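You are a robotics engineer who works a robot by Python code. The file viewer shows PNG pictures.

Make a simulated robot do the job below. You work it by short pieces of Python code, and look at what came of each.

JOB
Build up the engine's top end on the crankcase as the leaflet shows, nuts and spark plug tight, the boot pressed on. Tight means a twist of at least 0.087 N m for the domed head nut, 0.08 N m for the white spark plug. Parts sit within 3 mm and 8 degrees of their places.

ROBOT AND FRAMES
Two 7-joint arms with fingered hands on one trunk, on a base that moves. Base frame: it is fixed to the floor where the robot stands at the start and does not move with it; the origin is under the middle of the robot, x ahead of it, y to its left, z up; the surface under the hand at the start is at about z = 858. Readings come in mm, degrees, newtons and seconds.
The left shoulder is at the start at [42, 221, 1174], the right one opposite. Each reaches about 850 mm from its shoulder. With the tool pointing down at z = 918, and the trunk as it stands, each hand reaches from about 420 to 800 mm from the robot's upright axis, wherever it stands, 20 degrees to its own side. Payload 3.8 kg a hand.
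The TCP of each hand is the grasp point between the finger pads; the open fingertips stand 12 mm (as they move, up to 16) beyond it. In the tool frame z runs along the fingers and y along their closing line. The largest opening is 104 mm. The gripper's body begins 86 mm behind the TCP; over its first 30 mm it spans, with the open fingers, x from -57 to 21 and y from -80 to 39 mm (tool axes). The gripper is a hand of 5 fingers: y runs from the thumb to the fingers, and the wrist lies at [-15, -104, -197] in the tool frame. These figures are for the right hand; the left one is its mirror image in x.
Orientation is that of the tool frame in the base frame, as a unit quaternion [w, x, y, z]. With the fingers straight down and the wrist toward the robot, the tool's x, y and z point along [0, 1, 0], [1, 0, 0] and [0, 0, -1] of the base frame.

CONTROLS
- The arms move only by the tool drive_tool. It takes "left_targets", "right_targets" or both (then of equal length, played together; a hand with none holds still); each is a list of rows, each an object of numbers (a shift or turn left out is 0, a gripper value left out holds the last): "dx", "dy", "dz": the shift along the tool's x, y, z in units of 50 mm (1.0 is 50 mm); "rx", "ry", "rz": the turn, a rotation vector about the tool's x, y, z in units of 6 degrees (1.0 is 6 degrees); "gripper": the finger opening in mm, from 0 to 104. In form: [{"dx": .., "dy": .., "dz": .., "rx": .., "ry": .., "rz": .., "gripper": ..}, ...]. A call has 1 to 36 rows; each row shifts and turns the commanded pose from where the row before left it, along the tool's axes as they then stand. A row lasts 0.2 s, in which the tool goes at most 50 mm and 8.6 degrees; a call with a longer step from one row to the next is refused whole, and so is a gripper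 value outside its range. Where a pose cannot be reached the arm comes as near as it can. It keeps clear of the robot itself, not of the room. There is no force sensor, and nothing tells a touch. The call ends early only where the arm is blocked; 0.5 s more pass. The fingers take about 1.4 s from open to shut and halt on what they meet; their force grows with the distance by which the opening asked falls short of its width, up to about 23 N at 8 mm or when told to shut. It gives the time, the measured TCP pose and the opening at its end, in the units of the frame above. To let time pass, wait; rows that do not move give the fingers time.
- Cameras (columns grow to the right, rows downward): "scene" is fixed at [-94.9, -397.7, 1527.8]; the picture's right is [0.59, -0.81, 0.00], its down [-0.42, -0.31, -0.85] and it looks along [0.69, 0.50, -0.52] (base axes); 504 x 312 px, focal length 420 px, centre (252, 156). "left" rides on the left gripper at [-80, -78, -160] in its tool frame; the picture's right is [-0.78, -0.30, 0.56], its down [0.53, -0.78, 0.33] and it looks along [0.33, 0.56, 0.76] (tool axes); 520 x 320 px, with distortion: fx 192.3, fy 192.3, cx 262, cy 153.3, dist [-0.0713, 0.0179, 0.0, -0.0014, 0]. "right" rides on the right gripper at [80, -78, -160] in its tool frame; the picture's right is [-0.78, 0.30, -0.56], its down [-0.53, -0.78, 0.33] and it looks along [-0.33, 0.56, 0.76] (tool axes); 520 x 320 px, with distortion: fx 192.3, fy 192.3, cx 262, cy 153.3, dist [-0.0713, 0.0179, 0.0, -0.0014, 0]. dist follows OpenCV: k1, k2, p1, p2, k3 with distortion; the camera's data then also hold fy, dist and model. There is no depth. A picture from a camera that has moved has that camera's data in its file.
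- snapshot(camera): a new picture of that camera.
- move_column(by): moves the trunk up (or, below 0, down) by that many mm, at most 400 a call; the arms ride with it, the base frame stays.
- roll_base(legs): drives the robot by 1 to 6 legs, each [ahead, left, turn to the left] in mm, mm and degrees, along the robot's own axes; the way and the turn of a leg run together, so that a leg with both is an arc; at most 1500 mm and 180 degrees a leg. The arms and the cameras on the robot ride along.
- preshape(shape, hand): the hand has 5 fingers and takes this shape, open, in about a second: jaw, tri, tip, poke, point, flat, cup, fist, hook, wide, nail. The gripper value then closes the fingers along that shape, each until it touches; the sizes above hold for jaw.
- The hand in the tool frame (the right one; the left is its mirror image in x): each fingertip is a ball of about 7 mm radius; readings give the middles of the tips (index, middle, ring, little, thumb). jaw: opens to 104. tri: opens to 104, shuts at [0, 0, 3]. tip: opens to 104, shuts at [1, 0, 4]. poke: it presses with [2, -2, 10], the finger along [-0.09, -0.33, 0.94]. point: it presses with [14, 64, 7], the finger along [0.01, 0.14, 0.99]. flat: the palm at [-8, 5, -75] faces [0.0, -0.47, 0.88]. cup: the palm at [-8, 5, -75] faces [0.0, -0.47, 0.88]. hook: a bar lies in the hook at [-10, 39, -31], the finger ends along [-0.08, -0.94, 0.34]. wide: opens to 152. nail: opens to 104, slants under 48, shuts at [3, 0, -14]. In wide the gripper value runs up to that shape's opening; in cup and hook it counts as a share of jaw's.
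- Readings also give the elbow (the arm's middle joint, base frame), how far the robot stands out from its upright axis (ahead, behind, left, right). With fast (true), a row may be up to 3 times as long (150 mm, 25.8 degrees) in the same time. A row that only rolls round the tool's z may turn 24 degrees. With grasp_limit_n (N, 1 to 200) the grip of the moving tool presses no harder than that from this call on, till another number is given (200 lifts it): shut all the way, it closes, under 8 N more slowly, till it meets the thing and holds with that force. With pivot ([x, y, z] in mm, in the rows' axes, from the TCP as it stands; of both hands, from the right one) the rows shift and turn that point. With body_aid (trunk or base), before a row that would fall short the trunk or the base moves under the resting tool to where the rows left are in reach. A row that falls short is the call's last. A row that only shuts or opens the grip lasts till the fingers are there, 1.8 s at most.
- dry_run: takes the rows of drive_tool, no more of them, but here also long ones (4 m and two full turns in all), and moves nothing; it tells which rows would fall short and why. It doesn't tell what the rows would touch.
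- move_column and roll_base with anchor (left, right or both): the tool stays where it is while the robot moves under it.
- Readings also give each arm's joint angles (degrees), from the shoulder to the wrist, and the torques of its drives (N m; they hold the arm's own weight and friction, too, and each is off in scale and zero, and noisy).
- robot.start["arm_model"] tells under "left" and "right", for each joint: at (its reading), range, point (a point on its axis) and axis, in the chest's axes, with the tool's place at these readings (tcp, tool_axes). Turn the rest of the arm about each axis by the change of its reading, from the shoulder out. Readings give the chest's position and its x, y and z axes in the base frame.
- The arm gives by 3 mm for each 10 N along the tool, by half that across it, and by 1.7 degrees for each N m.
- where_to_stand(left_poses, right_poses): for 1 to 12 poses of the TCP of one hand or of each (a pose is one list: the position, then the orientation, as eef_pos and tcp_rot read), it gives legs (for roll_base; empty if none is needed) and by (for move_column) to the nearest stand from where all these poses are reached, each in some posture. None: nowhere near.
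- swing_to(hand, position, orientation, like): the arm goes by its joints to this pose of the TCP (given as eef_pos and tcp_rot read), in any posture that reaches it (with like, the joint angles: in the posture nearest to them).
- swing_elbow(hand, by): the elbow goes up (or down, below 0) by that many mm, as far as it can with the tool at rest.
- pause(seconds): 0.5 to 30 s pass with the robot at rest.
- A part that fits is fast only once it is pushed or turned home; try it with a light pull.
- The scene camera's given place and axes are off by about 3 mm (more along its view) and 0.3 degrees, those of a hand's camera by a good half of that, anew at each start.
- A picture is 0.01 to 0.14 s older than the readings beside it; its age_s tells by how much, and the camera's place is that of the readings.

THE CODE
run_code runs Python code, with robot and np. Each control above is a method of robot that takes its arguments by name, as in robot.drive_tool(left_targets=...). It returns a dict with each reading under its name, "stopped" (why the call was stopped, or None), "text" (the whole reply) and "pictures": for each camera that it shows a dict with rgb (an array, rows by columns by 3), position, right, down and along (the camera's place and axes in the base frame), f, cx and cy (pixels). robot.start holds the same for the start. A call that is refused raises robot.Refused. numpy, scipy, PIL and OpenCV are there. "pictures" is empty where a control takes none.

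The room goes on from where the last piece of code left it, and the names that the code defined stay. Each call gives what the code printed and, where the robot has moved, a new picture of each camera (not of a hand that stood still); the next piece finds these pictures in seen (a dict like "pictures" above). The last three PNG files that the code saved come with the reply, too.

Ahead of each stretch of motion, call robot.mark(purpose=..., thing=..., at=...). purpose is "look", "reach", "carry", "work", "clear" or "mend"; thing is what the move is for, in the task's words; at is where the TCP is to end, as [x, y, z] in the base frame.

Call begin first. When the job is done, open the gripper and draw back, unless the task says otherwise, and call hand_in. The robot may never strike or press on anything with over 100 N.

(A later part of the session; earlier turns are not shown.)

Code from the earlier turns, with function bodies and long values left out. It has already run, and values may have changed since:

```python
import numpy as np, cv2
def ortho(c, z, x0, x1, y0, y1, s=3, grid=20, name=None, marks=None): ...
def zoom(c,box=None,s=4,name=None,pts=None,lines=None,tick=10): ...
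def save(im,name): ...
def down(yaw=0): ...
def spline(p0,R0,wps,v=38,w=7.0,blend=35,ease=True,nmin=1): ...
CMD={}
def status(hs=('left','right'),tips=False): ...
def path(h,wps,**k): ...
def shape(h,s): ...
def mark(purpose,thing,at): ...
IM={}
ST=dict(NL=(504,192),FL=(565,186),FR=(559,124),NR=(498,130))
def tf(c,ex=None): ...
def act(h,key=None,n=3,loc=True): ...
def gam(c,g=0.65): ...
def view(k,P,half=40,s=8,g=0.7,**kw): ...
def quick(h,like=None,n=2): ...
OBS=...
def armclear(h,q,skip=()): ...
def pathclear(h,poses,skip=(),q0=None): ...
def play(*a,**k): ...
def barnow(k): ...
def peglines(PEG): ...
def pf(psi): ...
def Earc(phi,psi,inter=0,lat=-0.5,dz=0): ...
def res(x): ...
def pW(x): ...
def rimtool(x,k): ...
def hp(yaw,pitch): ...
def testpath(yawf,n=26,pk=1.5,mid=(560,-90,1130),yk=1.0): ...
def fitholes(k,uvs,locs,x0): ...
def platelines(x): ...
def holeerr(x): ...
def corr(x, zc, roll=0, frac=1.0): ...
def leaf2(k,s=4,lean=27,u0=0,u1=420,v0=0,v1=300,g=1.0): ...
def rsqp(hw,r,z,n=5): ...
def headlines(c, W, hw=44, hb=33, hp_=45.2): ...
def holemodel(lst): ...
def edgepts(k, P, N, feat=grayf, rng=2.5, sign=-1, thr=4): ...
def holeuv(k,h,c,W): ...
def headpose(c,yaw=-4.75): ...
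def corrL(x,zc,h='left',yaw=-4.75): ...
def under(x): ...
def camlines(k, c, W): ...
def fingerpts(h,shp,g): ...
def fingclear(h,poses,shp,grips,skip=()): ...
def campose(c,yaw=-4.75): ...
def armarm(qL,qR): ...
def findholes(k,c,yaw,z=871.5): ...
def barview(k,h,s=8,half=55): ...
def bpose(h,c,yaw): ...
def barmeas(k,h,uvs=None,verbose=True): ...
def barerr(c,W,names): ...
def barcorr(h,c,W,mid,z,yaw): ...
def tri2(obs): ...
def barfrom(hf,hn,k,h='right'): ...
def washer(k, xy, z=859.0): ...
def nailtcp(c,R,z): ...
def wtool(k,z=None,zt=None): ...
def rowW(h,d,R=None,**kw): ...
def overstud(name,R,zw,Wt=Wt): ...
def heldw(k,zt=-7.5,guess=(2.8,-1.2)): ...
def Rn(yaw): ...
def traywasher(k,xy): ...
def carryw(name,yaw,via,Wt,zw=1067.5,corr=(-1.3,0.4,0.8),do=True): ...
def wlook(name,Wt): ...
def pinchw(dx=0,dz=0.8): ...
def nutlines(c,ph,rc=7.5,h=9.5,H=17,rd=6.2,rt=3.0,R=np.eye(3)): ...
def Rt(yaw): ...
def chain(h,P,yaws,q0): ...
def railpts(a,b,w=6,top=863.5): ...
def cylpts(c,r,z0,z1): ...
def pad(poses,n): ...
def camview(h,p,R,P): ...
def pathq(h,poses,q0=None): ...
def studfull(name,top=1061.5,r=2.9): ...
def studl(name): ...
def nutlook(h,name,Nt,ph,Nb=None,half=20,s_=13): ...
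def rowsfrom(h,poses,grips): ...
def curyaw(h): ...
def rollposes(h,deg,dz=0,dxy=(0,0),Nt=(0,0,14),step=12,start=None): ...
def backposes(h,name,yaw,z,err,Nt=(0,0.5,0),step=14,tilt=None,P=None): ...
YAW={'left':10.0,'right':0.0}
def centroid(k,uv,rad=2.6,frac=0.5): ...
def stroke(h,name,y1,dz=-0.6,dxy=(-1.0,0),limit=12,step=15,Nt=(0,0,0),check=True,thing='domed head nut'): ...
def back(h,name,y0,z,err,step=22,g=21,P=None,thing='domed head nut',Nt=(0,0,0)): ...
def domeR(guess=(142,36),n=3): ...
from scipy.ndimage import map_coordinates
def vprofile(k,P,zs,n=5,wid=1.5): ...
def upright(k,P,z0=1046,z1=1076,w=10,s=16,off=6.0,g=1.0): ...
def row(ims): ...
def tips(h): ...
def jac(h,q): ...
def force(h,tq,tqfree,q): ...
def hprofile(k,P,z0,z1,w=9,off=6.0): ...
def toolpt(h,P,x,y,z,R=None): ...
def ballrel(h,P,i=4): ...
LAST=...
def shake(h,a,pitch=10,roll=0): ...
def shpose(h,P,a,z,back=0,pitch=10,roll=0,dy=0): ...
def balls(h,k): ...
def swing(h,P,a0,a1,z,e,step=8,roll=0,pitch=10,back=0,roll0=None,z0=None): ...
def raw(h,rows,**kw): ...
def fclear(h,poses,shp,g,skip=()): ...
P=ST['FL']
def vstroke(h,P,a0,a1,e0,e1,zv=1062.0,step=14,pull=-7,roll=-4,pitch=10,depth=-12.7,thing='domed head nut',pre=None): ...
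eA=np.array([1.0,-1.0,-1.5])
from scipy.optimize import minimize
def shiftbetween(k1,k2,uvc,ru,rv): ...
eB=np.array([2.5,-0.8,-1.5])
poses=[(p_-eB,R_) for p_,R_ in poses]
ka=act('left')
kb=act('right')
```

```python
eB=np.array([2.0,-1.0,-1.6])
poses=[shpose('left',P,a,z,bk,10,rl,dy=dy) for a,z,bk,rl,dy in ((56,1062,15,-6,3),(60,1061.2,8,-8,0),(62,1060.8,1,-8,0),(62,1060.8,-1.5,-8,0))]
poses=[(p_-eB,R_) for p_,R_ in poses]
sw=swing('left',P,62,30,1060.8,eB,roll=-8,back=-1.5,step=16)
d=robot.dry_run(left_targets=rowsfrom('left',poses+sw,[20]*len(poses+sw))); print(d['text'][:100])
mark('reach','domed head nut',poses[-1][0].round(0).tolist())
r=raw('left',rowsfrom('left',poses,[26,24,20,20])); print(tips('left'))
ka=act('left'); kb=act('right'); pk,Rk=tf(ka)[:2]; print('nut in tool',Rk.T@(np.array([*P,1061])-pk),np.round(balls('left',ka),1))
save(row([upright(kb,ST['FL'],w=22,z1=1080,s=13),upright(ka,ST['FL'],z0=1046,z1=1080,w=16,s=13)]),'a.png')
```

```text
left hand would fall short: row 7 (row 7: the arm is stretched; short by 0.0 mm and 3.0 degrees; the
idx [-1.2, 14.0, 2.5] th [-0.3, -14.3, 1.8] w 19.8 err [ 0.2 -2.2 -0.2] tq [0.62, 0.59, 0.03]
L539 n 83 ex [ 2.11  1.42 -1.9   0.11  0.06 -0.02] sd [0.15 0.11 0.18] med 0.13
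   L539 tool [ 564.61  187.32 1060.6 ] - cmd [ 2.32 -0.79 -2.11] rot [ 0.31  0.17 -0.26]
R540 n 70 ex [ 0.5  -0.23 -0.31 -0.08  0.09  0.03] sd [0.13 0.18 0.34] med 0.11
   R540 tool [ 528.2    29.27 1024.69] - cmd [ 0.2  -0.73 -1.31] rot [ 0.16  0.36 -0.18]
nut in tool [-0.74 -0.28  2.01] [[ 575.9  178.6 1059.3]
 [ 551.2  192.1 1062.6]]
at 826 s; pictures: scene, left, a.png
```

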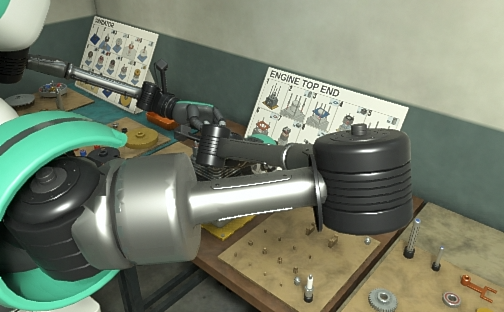

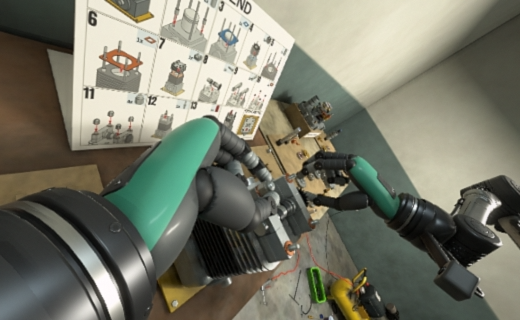

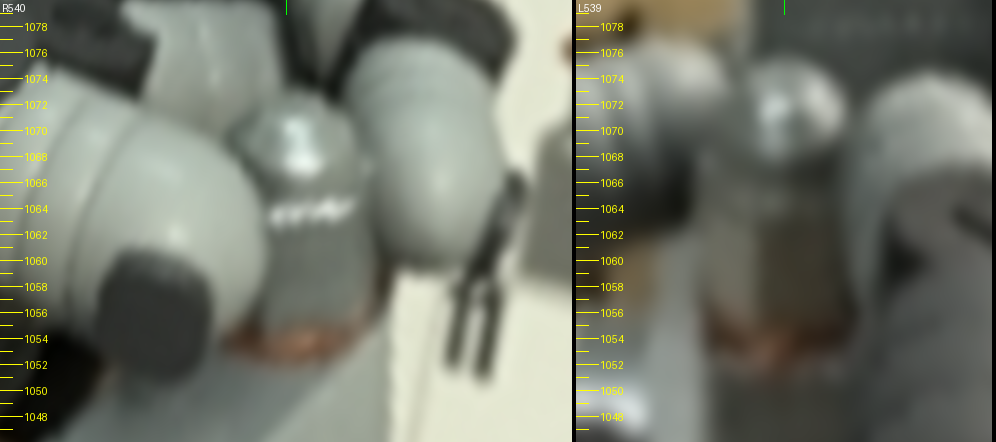

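```python
p_,R_=shpose('left',P,61,1060.3,-3.0,10,-5)
sw=[shpose('left',P,a,1060.3,-3.0,10,-5) for a in (52,40,35)]
rows=rowsfrom('left',[(p_-eB,R_),(p_-eB,R_)]+[(a-eB,b) for a,b in sw],[None,0,0,0,0])
rows=rows[:2]+[dict()]+rows[2:]+[dict(gripper=26),dict()]
d=robot.dry_run(left_targets=rows); print(d['text'][:100])
mark('work','domed head nut',sw[-1][0].round(0).tolist())
r=raw('left',rows,fast=True,grasp_limit_n=200); print(tips('left'))
ka=act('left'); kb=act('right')
save(row([upright('R535',ST['FL'],z1=1080,s=13),upright(kb,ST['FL'],w=14,z1=1080,s=13),upright(ka,ST['FL'],z0=1046,z1=1080,w=14,s=13)]),'a.png')
```

```text
every row is in reach
left fingertips at the last pose, as now bent (base frame): [[569.0, 172.0, 10
idx [-0.2, 21.2, 4.5] th [-0.2, -21.9, 3.5] w 26.8 err [ 1.1 -2.5 -1.6] tq [1.08, 0.46, 0.04]
L541 n 63 ex [ 2.14  0.8  -1.32 -0.02  0.03 -0.04] sd [0.15 0.1  0.16] med 0.14
   L541 tool [ 564.94  185.   1059.08] - cmd [ 3.24 -1.71 -2.87] rot [ 0.38 -0.15 -0.22]
R542 n 63 ex [ 0.77 -0.2  -0.92  0.06 -0.03 -0.03] sd [0.13 0.17 0.34] med 0.11
   R542 tool [ 528.87   29.2  1023.98] - cmd [ 0.87 -0.8  -2.02] rot [ 0.17  0.28 -0.18]
at 829 s; pictures: scene, left, a.png
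```

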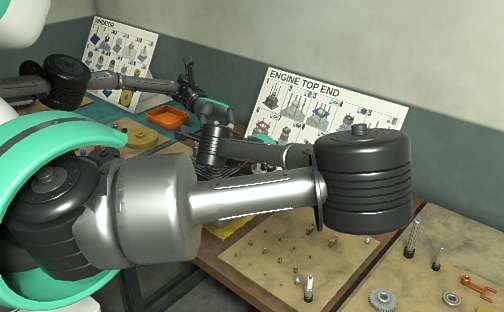

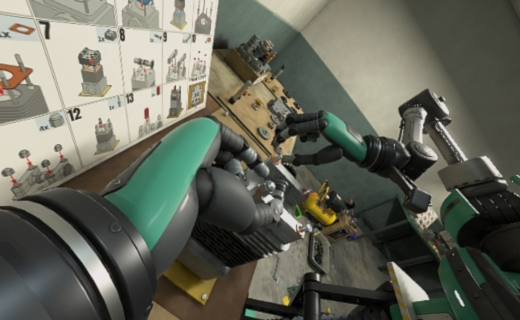

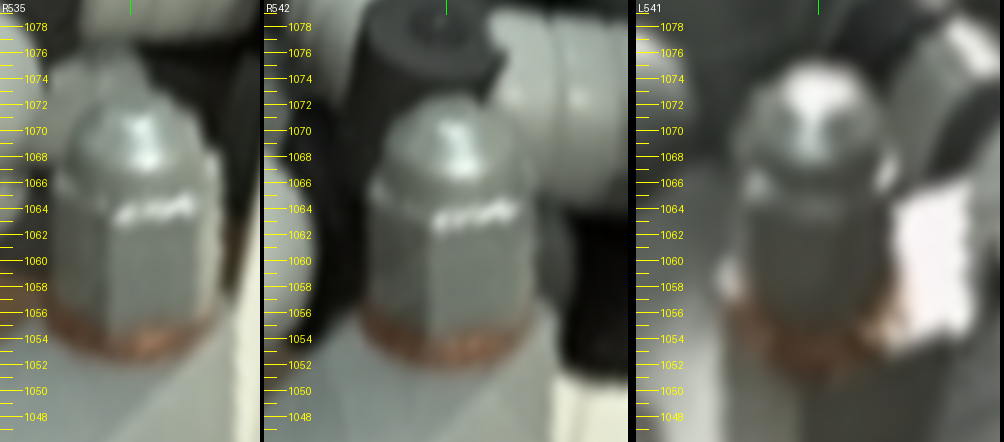

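```python
OBS['sFL']=cylpts(ST['FL'],6.8,1053,1071)
p,R=CMD['left']; eB=np.array([2.0,-1.0,-1.6])
NB=np.array([597,314.3,869.])
p1,R1=shpose('left',ST['FL'],42,1064,26,10,-4)
p2,R2=shpose('left',(585,245),62,1062,0,45,0)
wps=[(p1-eB,R1),(p2,R2),(np.array([592,312,1000.]),down(-20)),(np.array([595,315,935.]),down(-19))]
poses=path('left',wps,v=28,w=12,blend=15)
print(len(poses),pathclear('left',poses),min(fclear('left',poses,'tip',26,skip=('barL',))[1:]))
rows=rowsfrom('left',poses,[26]*len(poses)); d=robot.dry_run(left_targets=rows); print(d['text'][:60])
if 'every row' in d['text']:
    mark('reach','domed head nut',poses[-1][0].round(0).tolist())
    r=raw('left',rows,fast=True,grasp_limit_n=12)
    shape('left','tri')
    ka=act('left'); kb=act('right')
    save(row([upright('R535',ST['FL'],z1=1080,s=13),upright(kb,ST['FL'],w=14,z1=1080,s=13)]),'b.png')
    save(ortho(gam(ka,0.9),863.5,570,640,280,360,s=8,grid=10),'a.png')
```

```text
12 ((86.1, 'body', 'head', 0, 0.0), array([ 114.,   35., -145.,   87.,  -44.,   13.,  170.])) (16.4, 'sFL', [-1.0, 20.0, 4.0])
every row is in reach
left fingertips at the last pose, as n
left pos [596.3 312.8 933.8] err [ 1.3 -2.2 -1.2] rot err [-0.13  0.19 -0.54] grip 96.0 tri q [  25.    7.   -8.   98. -164.   82.  172.]
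   tips [[-7.6, 54.1, 4.3], [9.5, 56.5, 4.5], [25.2, -6.4, -56.2], [35.8, -8.8, -61.8], [0.3, -59.0, 2.4]]
t 835.8 stopped None
L543 n 24 ex [ 0.47  0.98  0.64 -0.01  0.02 -0.04] sd [0.14 0.09 0.22] med 0.17
   L543 tool [596.77 313.78 934.44] - cmd [ 1.77 -1.22 -0.56] rot [ 0.11  0.36 -0.57]
R544 n 72 ex [ 0.57 -0.09 -0.3   0.05  0.08 -0.02] sd [0.13 0.18 0.34] med 0.12
   R544 tool [ 528.17   29.21 1024.7 ] - cmd [ 0.17 -0.79 -1.3 ] rot [ 0.18  0.35 -0.18]
at 836 s; pictures: scene, left, b.png, a.png
```

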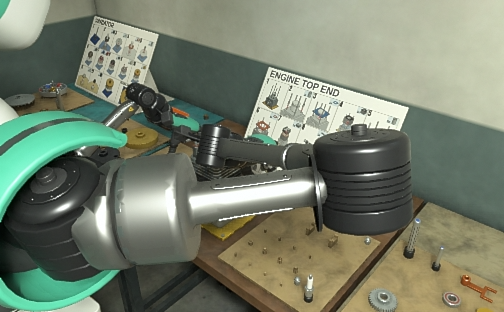

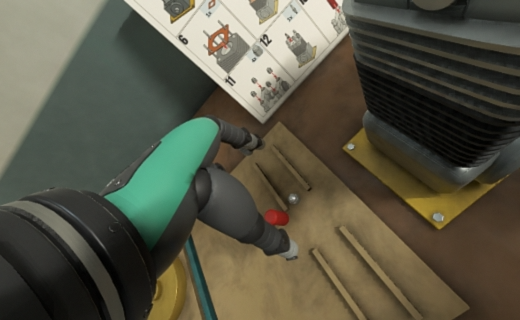

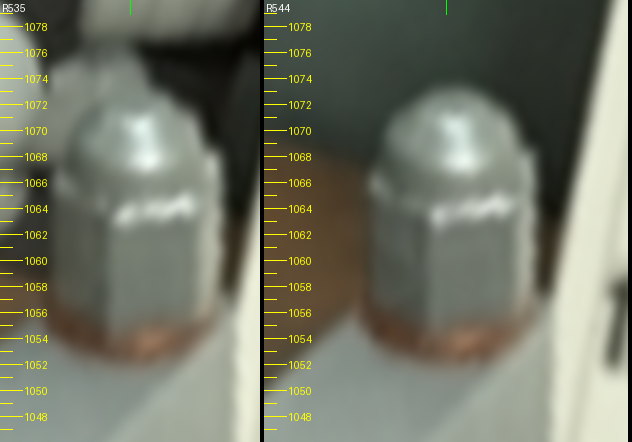

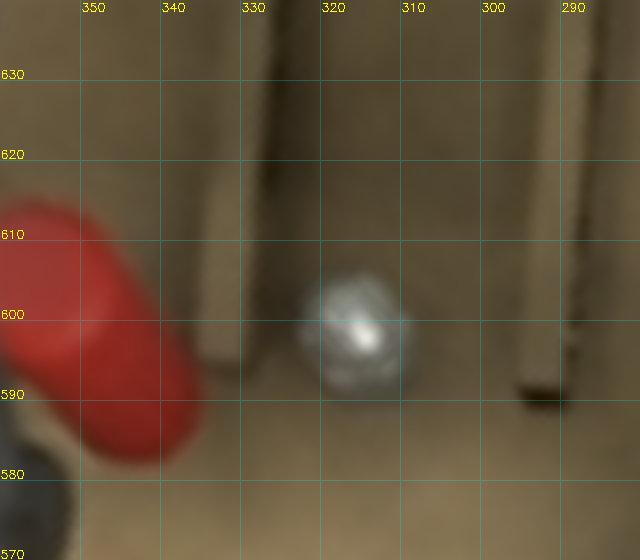

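```python
print(LAST['left_elbow'],LAST["left joints allow a turn about the tool's z of"] if "left joints allow a turn about the tool's z of" in LAST else '')
NB=np.array([597.3,315.0,869.]); RL=down(-18); eL=np.array([1.8,-1.2,0])
pL=NB-RL@[0,0.5,0]-eL
p,R=CMD['left']
poses=[(np.array([*(p[:2]+(pL[:2]-p[:2])*min(1,(i+1)/3)),z]),RL) for i,z in enumerate((934,930,923,913,901,890,883,881))]
test=poses+[(np.array([*pL[:2],868.]),RL)]
pN=np.array([*ST['NL'],1083.])
test2=[(pL+[0,0,90],down(-28)),(np.array([545,260,1080.]),down(-37)),(pN,down(-37)),(pN-[0,0,12],down(-90)),(pN-[0,0,12],down(-140))]
d=robot.dry_run(left_targets=rowsfrom('left',test+test2,[20]*len(test+test2))); print(d['text'][:400])
print(pathclear('left',test))
mark('reach','domed head nut',poses[-1][0].round(0).tolist())
if 'every row' in d['text']:
    r=raw('left',rowsfrom('left',poses,[20]*len(poses)),grasp_limit_n=12); status()
    ka=act('left')
    L=nutlines(np.array([*NB[:2],857.5]),25,6.7,9.7,15.5)
    save(row([view(ka,NB,half=30,s=10,lines=L),view(ka,NB,half=30,s=10)]),'a.png')
```

```text
[204.3, 413.5, 997.2] 
every row is in reach
left fingertips at the last pose, as now bent (base frame): [[456.0, 161.0, 1066.0], [464.0, 145.0, 1066.0], [525.0, 174.0, 1126.0], [533.0, 167.0, 1132.0], [549.0, 228.0, 1068.0]]
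((43.2, 'camera', 'head', 8, 0.0), array([  20.,    8.,   -9.,   92., -162.,   72.,  170.]))
left pos [596.8 315.7 878.7] err [ 1.78 -0.65 -2.3 ] rot err [-0.13  0.19 -0.55] grip 20.5 tri q [  21.    7.   -9.   93. -164.   74.  172.]
right pos [ 527.6   29.4 1025. ] err [-0.4 -0.6 -1. ] rot err [-0.05  0.38 -0.17] grip 23.9 tri q [ 105.   53. -119.  130. -157.   69.  -81.]
t 838.0 stopped None
L545 n 14 ex [ 0.54  0.81  1.36  0.07 -0.09 -0.02] sd [0.09 0.06 0.21] med 0.19
   L545 tool [597.34 316.51 880.06] - cmd [ 2.31  0.15 -0.94] rot [ 0.08  0.32 -0.59]
at 838 s; pictures: scene, left, a.png
```

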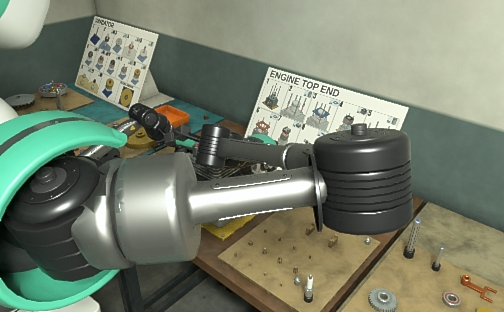

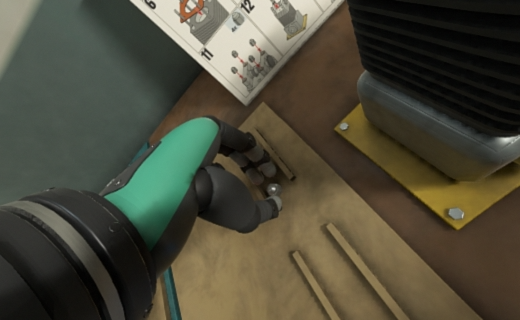

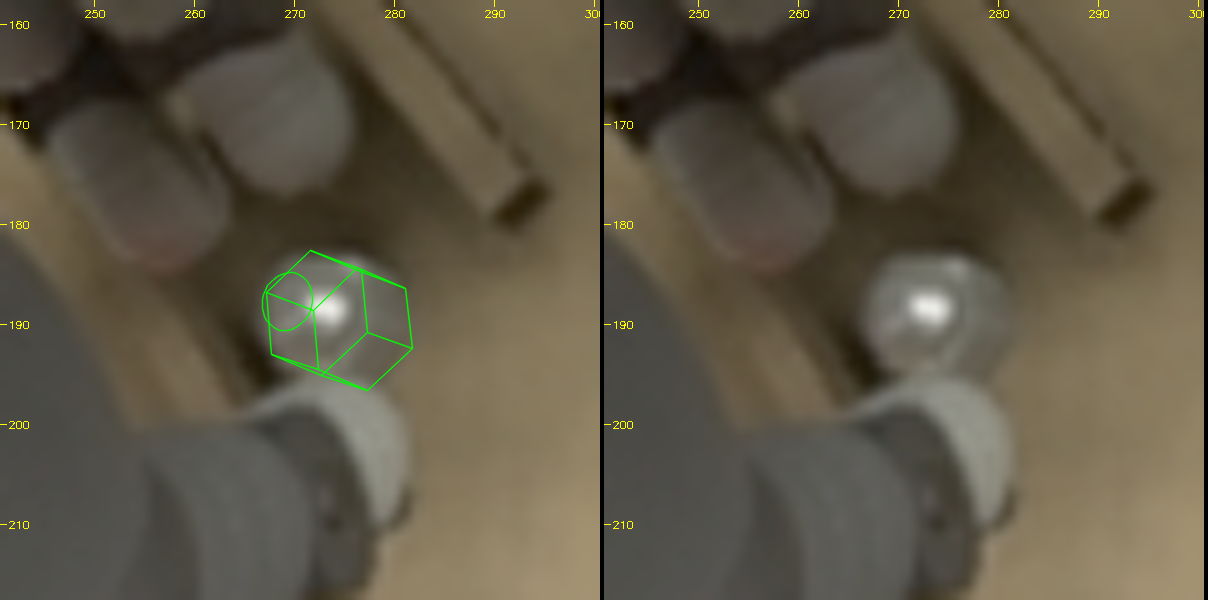

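```python
p,R=CMD['left']
p1=p+[-0.5,-1.2,0]; p1[2]=869.0
mark('reach','domed head nut',p1.round(0).tolist())
r=raw('left',rowsfrom('left',[(np.array([p1[0],p1[1],876.]),R),(p1+[0,0,2],R),(p1,R)],[20]*3)); status()
ka=act('left'); print(LAST['left_joint torques'],LAST['left_fingertips'])
save(row([view(ka,NB,half=30,s=10,lines=L),view(ka,NB,half=30,s=10)]),'a.png')
```

```text
left pos [596.5 314.1 870.5] err [ 1.98 -1.05  1.5 ] rot err [-0.16  0.03 -0.48] grip 19.0 tri q [  20.    7.  -10.   92. -164.   72.  172.]
right pos [ 529.3   30.2 1025.6] err [ 1.3  0.2 -0.4] rot err [-0.05  0.38 -0.17] grip 23.9 tri q [ 105.   53. -119.  130. -157.   69.  -81.]
t 838.9 stopped None
L546 n 14 ex [-0.21  1.08  0.13  0.06 -0.04 -0.04] sd [0.08 0.06 0.2 ] med 0.24
   L546 tool [596.29 315.18 870.63] - cmd [1.76 0.03 1.63] rot [ 0.13  0.12 -0.53]
[9.19, -0.28, 0.48, 5.53, 0.14, -0.37, 0.11] [[-7.3, 16.7, 4.0], [9.4, 17.0, 3.7], [25.3, -6.5, -55.3], [37.2, -8.6, -62.4], [-0.3, -18.4, 2.7]]
at 839 s; pictures: scene, left, a.png
```

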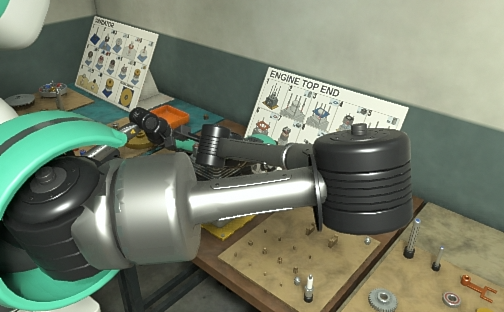

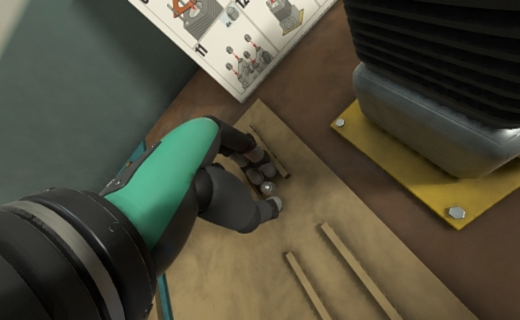

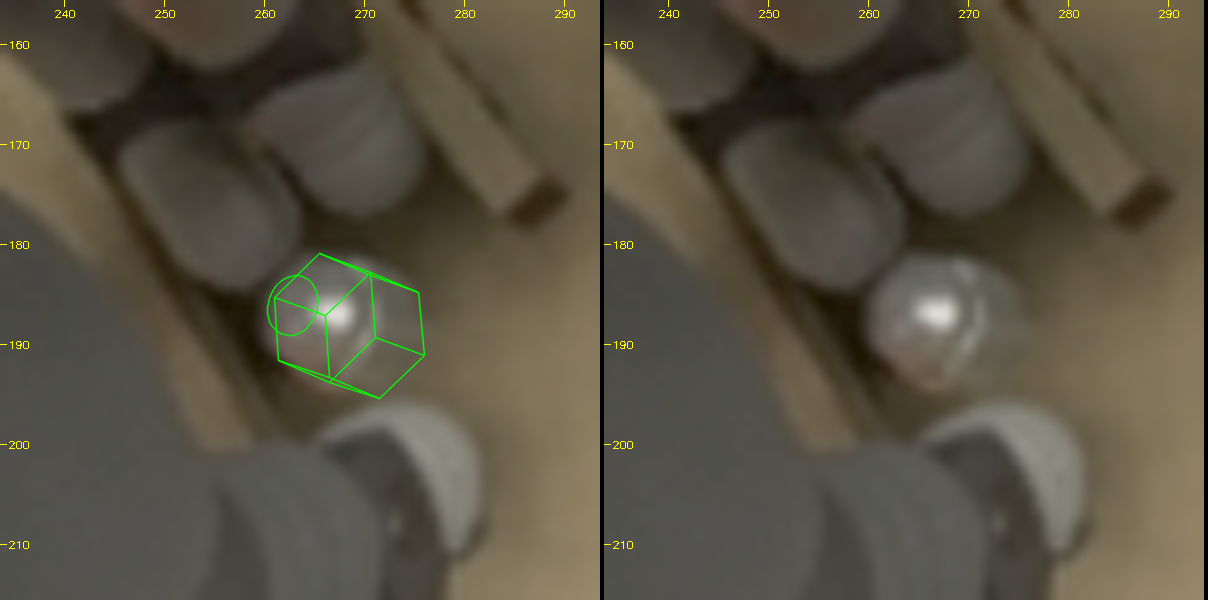

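```python
OBS.pop('nutB',None)
p,R=CMD['left']; Nt=np.array([0.5,-0.8,13.3]); R2=down(-37); eL=np.array([1.5,-1.0,-0.5])
pT=np.array([*ST['NL'],1067.0])-R2@Nt-eL
lift=[(p+[0,0,dz],R) for dz in (5,13,24)]
poses=spline(lift[-1][0],R,[(p+[-12,0,110],down(-30)),(np.array([548,275,1085.]),R2),(pT+[8,14,14],R2),(pT,R2)],v=36,blend=35)
print(len(poses),pathclear('left',lift+poses),min(fclear('left',poses,'tri',3,skip=('sNL',))),armarm(pathq('left',lift+poses)[-1],np.array(LAST['right_joint angles'])))
d=robot.dry_run(left_targets=rowsfrom('left',lift+poses,[0]*len(lift+poses))); print(d['text'][:40])
mark('reach','domed head nut',p.round(0).tolist())
r=raw('left',[dict(gripper=0),dict(),dict(),dict()],grasp_limit_n=5); print(r['left_fingertips'])
mark('carry','domed head nut',pT.round(0).tolist())
r=raw('left',rowsfrom('left',lift,[0]*3)); t=r['left_fingertips']; print(t)
sep=(t[0][1]+t[1][1])/2-t[4][1]
if 18.5<sep<25 and abs(t[0][1]-t[1][1])<4.5 and 'every row' in d['text']:
    r=raw('left',rowsfrom('left',poses,[0]*len(poses))); status()
    ka,kb=nutlook('left','NL',Nt,6)
else:
    ka=quick('left'); save(zoom(gam(ka,0.7),(250,170,290,210),s=14),'a.png')
```

```text
10 ((44.4, 'camera', 'head', 0, 0.0), array([  32.,   -6.,  -16.,  116., -162.,  110.,  170.])) (15.7, 'boot', [9.0, 8.0, 4.0]) 77
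every row is in reach
left fingertips at
[[-8.5, 6.1, 3.4], [9.4, 8.9, 3.7], [25.1, -6.7, -58.2], [36.1, -7.9, -64.4], [0.0, -12.0, 3.2]]
[[-9.2, 5.8, 4.6], [9.4, 8.9, 3.7], [25.4, -5.4, -62.9], [36.5, -5.6, -69.6], [0.0, -12.0, 3.2]]
left pos [ 502.1  190.5 1078.1] err [ 1.63 -0.28 -2.7 ] rot err [ 0.15 -0.05 -0.18] grip 0.1 tri q [  33.   -5.  -18.  116. -164.  110.  173.]
right pos [ 529.5   30.2 1025.5] err [ 1.5  0.2 -0.5] rot err [-0.05  0.38 -0.17] grip 23.9 tri q [ 105.   53. -119.  130. -157.   69.  -81.]
t 843.7 stopped None
L547 n 70 ex [ 1.49  0.32  1.02 -0.05 -0.14  0.02] sd [0.22 0.21 0.31] med 0.07
   L547 tool [ 503.59  190.82 1079.12] - cmd [ 3.12  0.04 -1.68] rot [ 0.4  -0.13 -0.09]
R548 n 72 ex [-1.29 -0.88 -0.76  0.05  0.1  -0.03] sd [0.13 0.17 0.33] med 0.12
   R548 tool [ 528.21   29.32 1024.74] - cmd [ 0.21 -0.68 -1.26] rot [ 0.17  0.37 -0.18]
nut model [ 503.28  191.79 1065.83] off [1.65 1.13] [[-8.9, 6.6, 5.5], [8.9, 7.7, 4.3]] [1.8, -10.7, 3.6] tq [11.09, -2.74, 1.0, 4.82, 0.17, -0.7, 0.09]
at 844 s; pictures: scene, left, a.png
```

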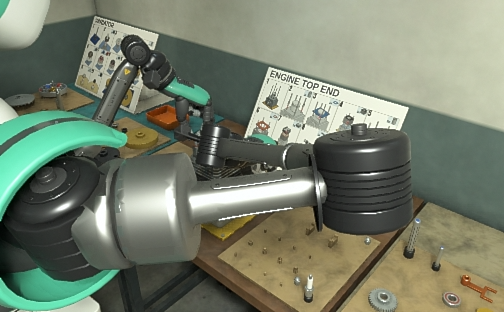

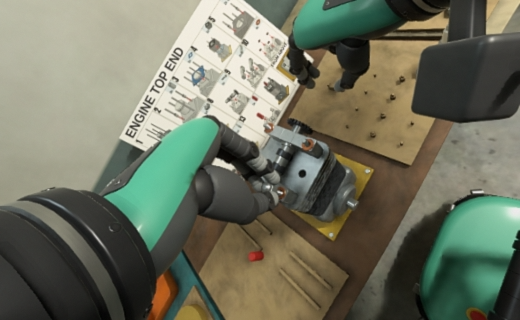

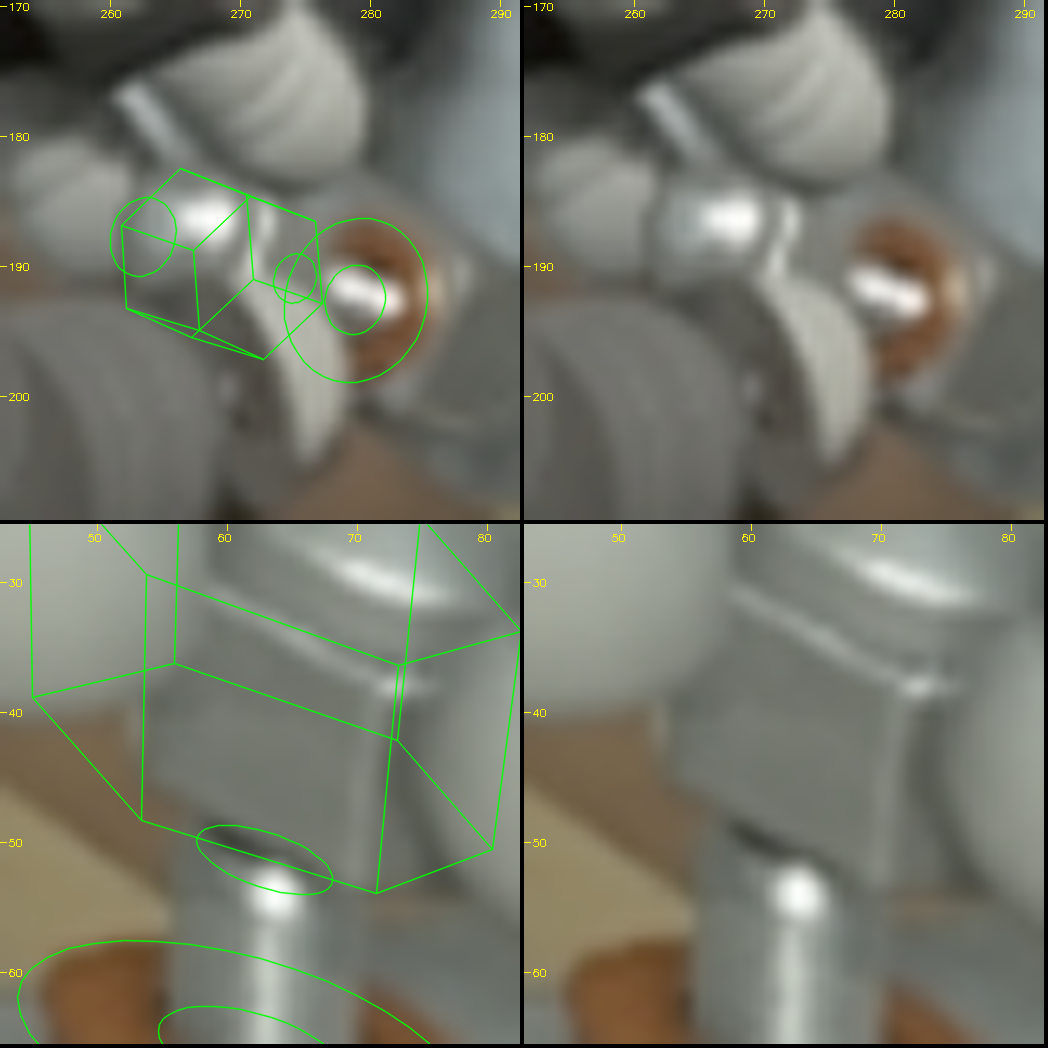

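```python
save(row([upright(kb,ST['NL'],z0=1050,z1=1086,w=14,s=16,off=4),upright(ka,ST['NL'],z0=1050,z1=1086,w=14,s=16,off=0)]),'a.png')
for k in (ka,kb):
    C=np.array(IM[k]['position']); d=C-np.array([*ST['NL'],1066]); print(k,np.degrees(np.arctan2(d[1],d[0])).round(0),np.degrees(np.arcsin(d[2]/np.linalg.norm(d))).round(0))
def circum(t):
    A,B,C=[np.array(t[i][:2]) for i in (0,1,4)]; M=np.array([B-A,C-A]); return np.linalg.solve(M,[(B@B-A@A)/2,(C@C-A@A)/2])
print(circum(LAST['left_fingertips']))
```

```text
L547 -170.0 58.0
R548 -141.0 33.0
[0.42 0.4 ]
at 844 s; pictures: a.png
```

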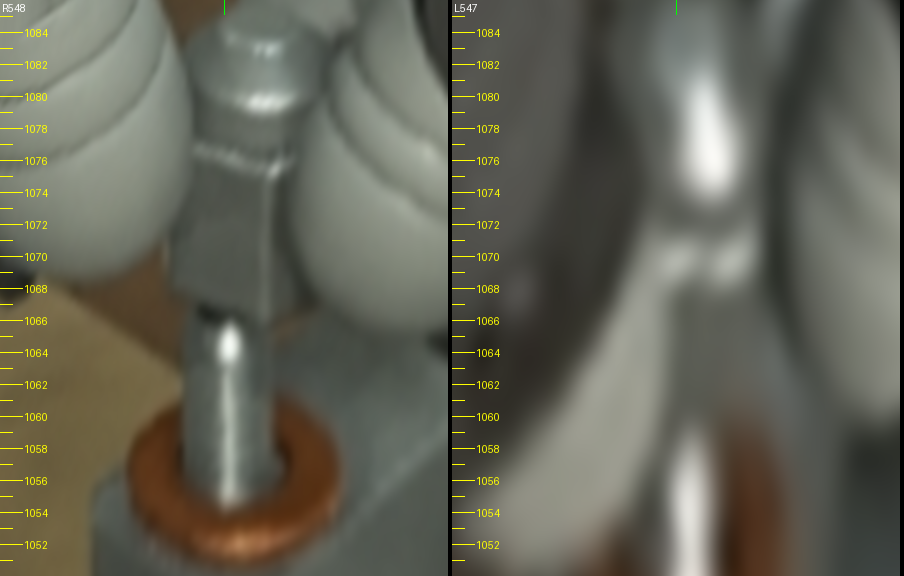

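```python
p,R=CMD['left']
p1=p+[-2.8,0.1,-0.8]
mark('carry','domed head nut',p1.round(0).tolist())
r=raw('left',rowsfrom('left',[(p1,R)],[0]))
def nutlook2(h,name,z1=1086):
    o='right' if h=='left' else 'left'
    ka=act(h); kb=act(o); pk,Rk=tf(ka)[:2]; c=circum(LAST[h+'_fingertips'])+[0,0.6]
    N=pk+Rk@np.array([*c,13.3]); print('circ',c.round(1),'nut',N.round(1),'off',(N[:2]-ST[name]).round(1),LAST[h+'_fingertips'][:2],LAST[h+'_fingertips'][4])
    save(row([upright(kb,ST[name],z0=1050,z1=z1,w=14,s=16,off=4),upright(ka,ST[name],z0=1050,z1=z1,w=14,s=16,off=0)]),'a.png')
    return ka,kb
ka,kb=nutlook2('left','NL')
```

```text
L549 n 67 ex [ 0.99  0.48  0.92  0.01 -0.12 -0.06] sd [0.22 0.21 0.32] med 0.08
   L549 tool [ 500.19  190.38 1077.72] - cmd [ 2.52 -0.5  -2.28] rot [ 0.34 -0.06 -0.13]
R550 n 72 ex [-1.16 -0.85 -0.76  0.04  0.1  -0.03] sd [0.13 0.17 0.33] med 0.12
   R550 tool [ 528.24   29.15 1024.74] - cmd [ 0.24 -0.85 -1.26] rot [ 0.18  0.36 -0.19]
circ [0.4 1. ] nut [ 501.3  190.2 1064.4] off [-0.4 -0.5] [[-8.9, 6.6, 5.5], [8.9, 7.7, 4.3]] [1.8, -10.7, 3.6]
at 844 s; pictures: scene, left, a.png
```

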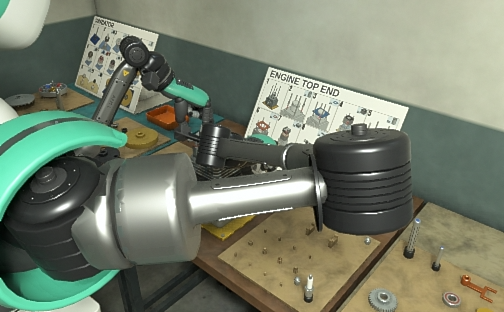

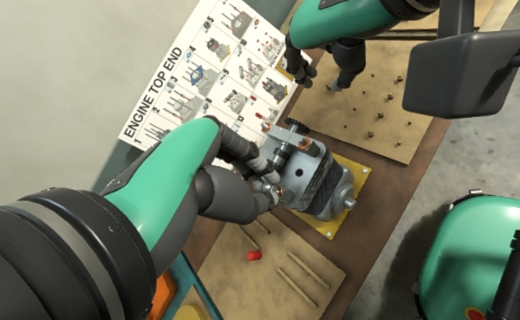

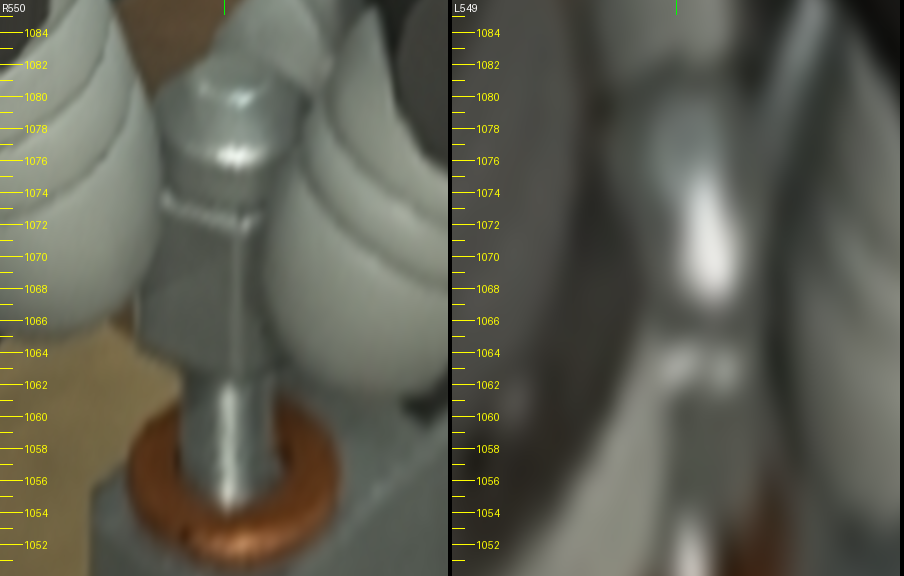

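```python
p,R=CMD['left']
dn=[(p+[0.1,0.3,-dz],R) for dz in (2,4.5,7)]
rl=rollposes('left',-100,dz=-1.5,dxy=(0.3,0),Nt=(0.4,1.0,0),step=12,start=dn[-1])
rows=rowsfrom('left',dn+rl,[0]*len(dn+rl)); d=robot.dry_run(left_targets=rows); print(d['text'][:200])
mark('carry','domed head nut',dn[-1][0].round(0).tolist())
r=raw('left',rows[:3]); print(tips('left'))
kb0=quick('right')
if 'every row' in d['text']:
    mark('work','domed head nut',rl[-1][0].round(0).tolist())
    r=raw('left',rows[3:],fast=True,grasp_limit_n=7); YAW['left']=-137; print(tips('left'),np.round(LAST['left_joint angles']))
    r=raw('left',[dict(gripper=21),dict()],grasp_limit_n=12); print(tips('left'))
ka=act('left'); kb=act('right')
save(row([upright(kb0,ST['NL'],z0=1048,z1=1080,w=14,s=14),upright(kb,ST['NL'],z0=1048,z1=1080,w=14,s=14),upright(ka,ST['NL'],z0=1048,z1=1080,w=14,s=14)]),'a.png')
```

```text
every row is in reach
left fingertips at the last pose, as now bent (base frame): [[490.0, 192.0, 1065.0], [501.0, 178.0, 1066.0], [522.0, 175.0, 1133.0], [531.0, 169.0, 1138.0], [510.0, 196.0, 1066.0
idx [-8.3, 6.6, 3.6] th [0.3, -11.9, 2.6] w 0.4 err [ 2.9 -0.7 -0.9] tq [0.38, -0.83, 0.2]
idx [-8.5, 6.1, 5.1] th [1.1, -10.6, 2.7] w 1.1 err [ 2.5 -1.4  0.1] tq [1.37, -0.67, 0.06] [ 73.  18. -56.  72. -79. 107.  99.]
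idx [-8.6, 17.9, 3.4] th [-0.4, -17.8, 2.7] w 21.0 err [ 0.5 -0.9 -1.7] tq [0.75, -0.12, 0.12]
L552 n 22 ex [ 1.11 -2.19  0.05 -0.08  0.03 -0.08] sd [0.3  0.26 0.35] med 0.13
   L552 tool [ 501.21  188.81 1069.85] - cmd [ 1.64 -3.06 -1.65] rot [-0.15 -0.15 -0.01]
R553 n 66 ex [-1.67 -1.02 -0.59  0.04  0.1  -0.03] sd [0.13 0.18 0.33] med 0.12
   R553 tool [ 528.33   29.18 1024.71] - cmd [ 0.33 -0.82 -1.29] rot [ 0.17  0.37 -0.2 ]
at 850 s; pictures: scene, left, a.png
```

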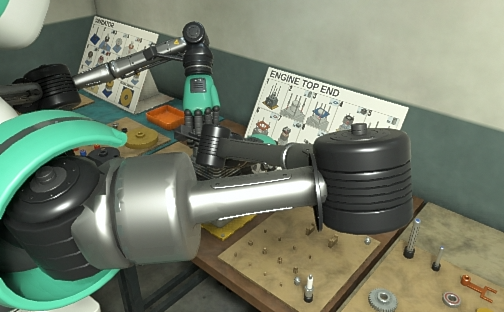

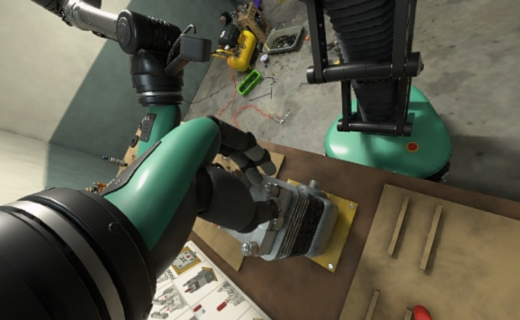

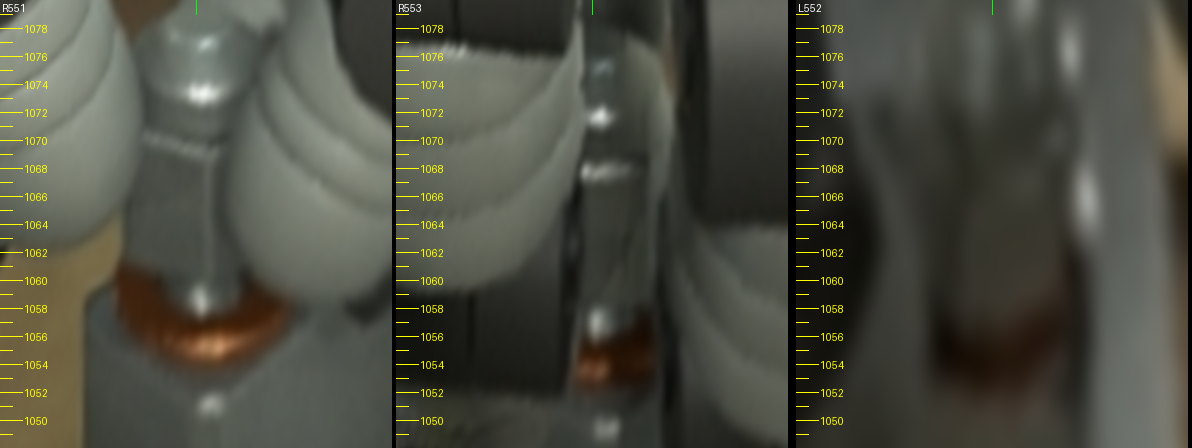

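```python
def twirl(h,P,z,err,n,e=10.0,per=8,g=21):
    R=CMD[h][1]; c=np.array([P[0]-err[0],P[1]-err[1],z]); a0=YAW[h]+78
    poses=[(c+e*np.array([np.cos(np.radians(a0+360*i/per)),np.sin(np.radians(a0+360*i/per)),0]),R) for i in range(int(round(n*per))+1)]+[(c,R)]
    mark('work','domed head nut',c.round(0).tolist())
    r=raw(h,rowsfrom(h,poses,[None]*len(poses))); print(tips(h),r['time_s']); return r
r=twirl('left',ST['NL'],1066.8,(1.0,-1.4),3)
ka=act('left'); kb2=act('right')
save(row([upright(kb,ST['NL'],z0=1048,z1=1080,w=14,s=14),upright(kb2,ST['NL'],z0=1048,z1=1080,w=14,s=14),upright(ka,ST['NL'],z0=1048,z1=1080,w=14,s=14)]),'a.png')
```

```text
idx [-8.2, 16.7, 3.8] th [-0.6, -18.6, 2.7] w 20.6 err [ 1.5 -0.6 -2.1] tq [0.74, 0.06, 0.12] 855.7
L554 n 21 ex [ 0.97 -1.95  1.14 -0.12 -0.   -0.05] sd [0.29 0.25 0.35] med 0.11
   L554 tool [ 503.07  189.55 1065.84] - cmd [ 2.44 -2.51 -0.96] rot [-0.21 -0.14 -0.05]
R555 n 66 ex [ 0.32  0.02 -0.2  -0.   -0.03  0.01] sd [0.13 0.17 0.34] med 0.12
   R555 tool [ 528.12   29.72 1024.5 ] - cmd [ 0.12 -0.28 -1.5 ] rot [ 0.2   0.28 -0.13]
at 856 s; pictures: scene, left, a.png
```

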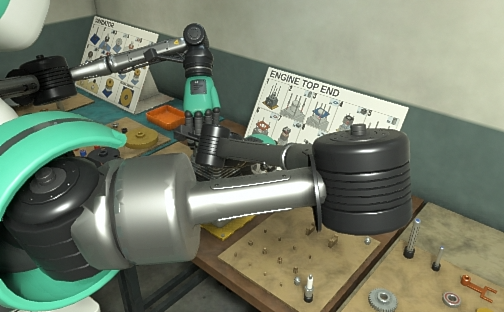

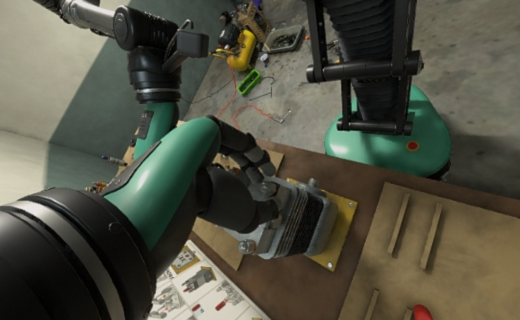

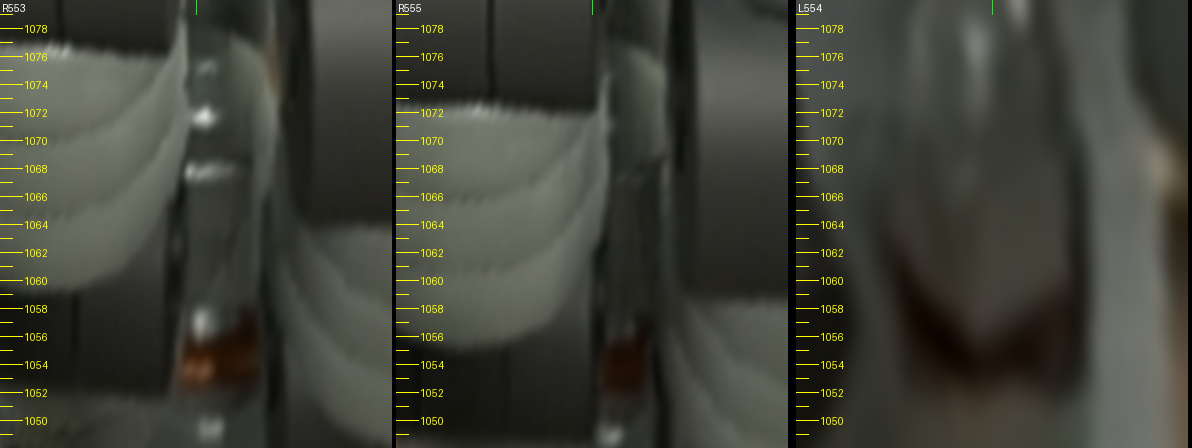

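```python
r=raw('left',[dict(gripper=15)],grasp_limit_n=12); print(tips('left'),LAST['left_fingertips'][1])
r=twirl('left',ST['NL'],1067.3,(1.8,-1.8),3,e=11)
ka=act('left'); kb3=act('right')
save(row([upright(kb2,ST['NL'],z0=1048,z1=1080,w=14,s=14,g=0.7),upright(kb3,ST['NL'],z0=1048,z1=1080,w=14,s=14,g=0.7),upright(ka,ST['NL'],z0=1048,z1=1080,w=14,s=14,g=0.7)]),'a.png')
```

```text
idx [-7.7, 11.7, 2.5] th [-0.1, -11.1, 1.9] w 14.7 err [ 1.9 -1.1 -1.7] tq [1.14, -0.21, 0.16] [8.7, 10.9, 1.8]
idx [-9.1, 14.7, 4.2] th [0.3, -14.9, 2.9] w 16.1 err [-0.6 -2.5 -2.4] tq [0.76, 0.03, 0.11] 862.6
L556 n 21 ex [ 1.6  -0.11  0.63 -0.03  0.01 -0.04] sd [0.29 0.25 0.36] med 0.12
   L556 tool [ 500.8   189.89 1065.53] - cmd [ 0.97 -2.57 -1.77] rot [-0.22 -0.15 -0.  ]
R557 n 66 ex [-2.06 -0.02 -0.44 -0.01  0.1  -0.01] sd [0.14 0.18 0.33] med 0.11
   R557 tool [ 528.14   29.38 1024.76] - cmd [ 0.14 -0.62 -1.24] rot [ 0.17  0.35 -0.19]
at 863 s; pictures: scene, left, a.png
```

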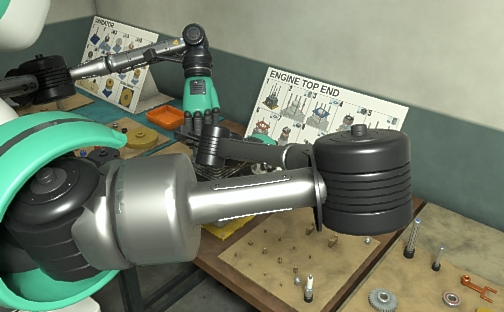

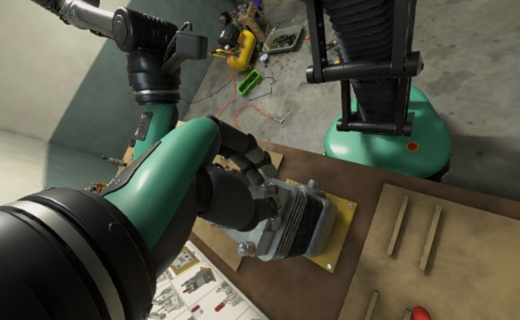

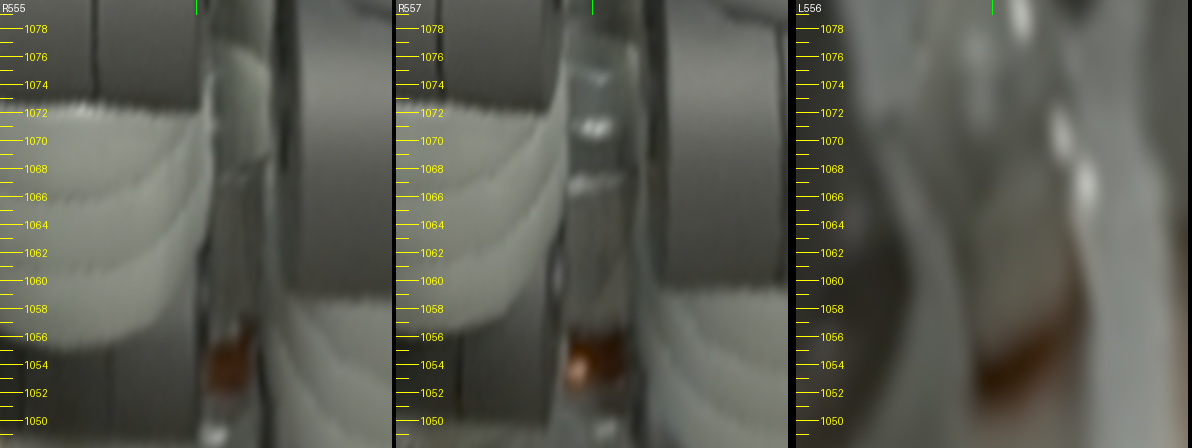

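```python
print([ (k_,v_) for k_,v_ in LAST.items() if 'allow' in k_], LAST['left_joint angles'])
for deg in (110,125,140,-60,-100,-140,-180):
    poses=rollposes('left',deg,Nt=(0,0,0),step=15)
    d=robot.dry_run(left_targets=rowsfrom('left',poses,[None]*len(poses))); print(deg,len(poses),d['text'][:150].replace('\n',' | '))
qR=np.array(LAST['right_joint angles'])
for yw,q,e in chain('left',np.array([*ST['NL'],1067.]),range(-137,-330,-20),np.array(LAST['left_joint angles'])): print(yw,q.round(0),round(e,1),armarm(q,qR),armclear('left',q)[0])
```

```text
[("left joints allow a turn about the tool's z of", [280.0, -70.0])] [77.2, 21.2, -64.6, 72.6, -71.9, 101.6, 97.6]
110 9 left hand would fall short: row 8, 9 (row 8: joint 5, 7 at its end (1 is at the shoulder); short by 1.0 mm and 3.0 degrees; another posture of the arm
125 10 left hand would fall short: row 8, 9, 10 (row 8: joint 5, 7 at its end (1 is at the shoulder); short by 2.0 mm and 4.0 degrees; another posture of the
140 11 left hand would fall short: row 8, 9, 10, 11 (row 8: joint 5, 7 at its end (1 is at the shoulder); short by 1.0 mm and 5.0 degrees; another posture of
-60 5 every row is in reach | left fingertips at the last pose, as now bent (base frame): [[489.0, 204.0, 1062.0], [485.0, 186.0, 1062.0], [501.0, 165.0, 1122
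-100 8 every row is in reach | left fingertips at the last pose, as now bent (base frame): [[501.0, 208.0, 1062.0], [486.0, 198.0, 1062.0], [484.0, 171.0, 1122
-140 11 every row is in reach | left fingertips at the last pose, as now bent (base frame): [[512.0, 205.0, 1062.0], [494.0, 206.0, 1062.0], [476.0, 187.0, 1122
-180 13 every row is in reach | left fingertips at the last pose, as now bent (base frame): [[518.0, 195.0, 1062.0], [505.0, 207.0, 1062.0], [479.0, 204.0, 1122
-137 [ 77.  21. -64.  70. -70. 102.  96.] 0.0 70 (79.5, 'body', 'sFL')
-157 [ 87.  15. -80.  59. -60. 108.  75.] 0.0 65 (78.8, 'body', 'sFL')
-177 [ 102.    5. -110.   51.  -41.  109.   48.] 0.0 60 (78.5, 'body', 'sFL')
-197 [ 113.   -8. -140.   48.  -23.  109.   20.] 0.0 57 (78.5, 'body', 'sFL')
-217 [ 115.  -11. -139.   51.  -32.  110.    5.] 0.0 55 (79.3, 'body', 'sFL')
-237 [ 120.  -12. -138.   59.  -41.  106.  -10.] 0.0 55 (82.8, 'body', 'sFL')
-257 [ 125.  -12. -137.   70.  -50.   99.  -21.] 0.0 47 (86.8, 'body', 'sNR')
-277 [ 130.   -9. -135.   82.  -59.   90.  -32.] 0.0 33 (86.6, 'body', 'sNR')
-297 [ 135.   -6. -134.   94.  -69.   81.  -41.] 0.0 24 (86.8, 'body', 'sNR')
-317 [ 139.   -1. -134.  105.  -80.   70.  -49.] 0.0 24 (86.1, 'body', 'sFL')
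at 863 s; pictures: scene
```

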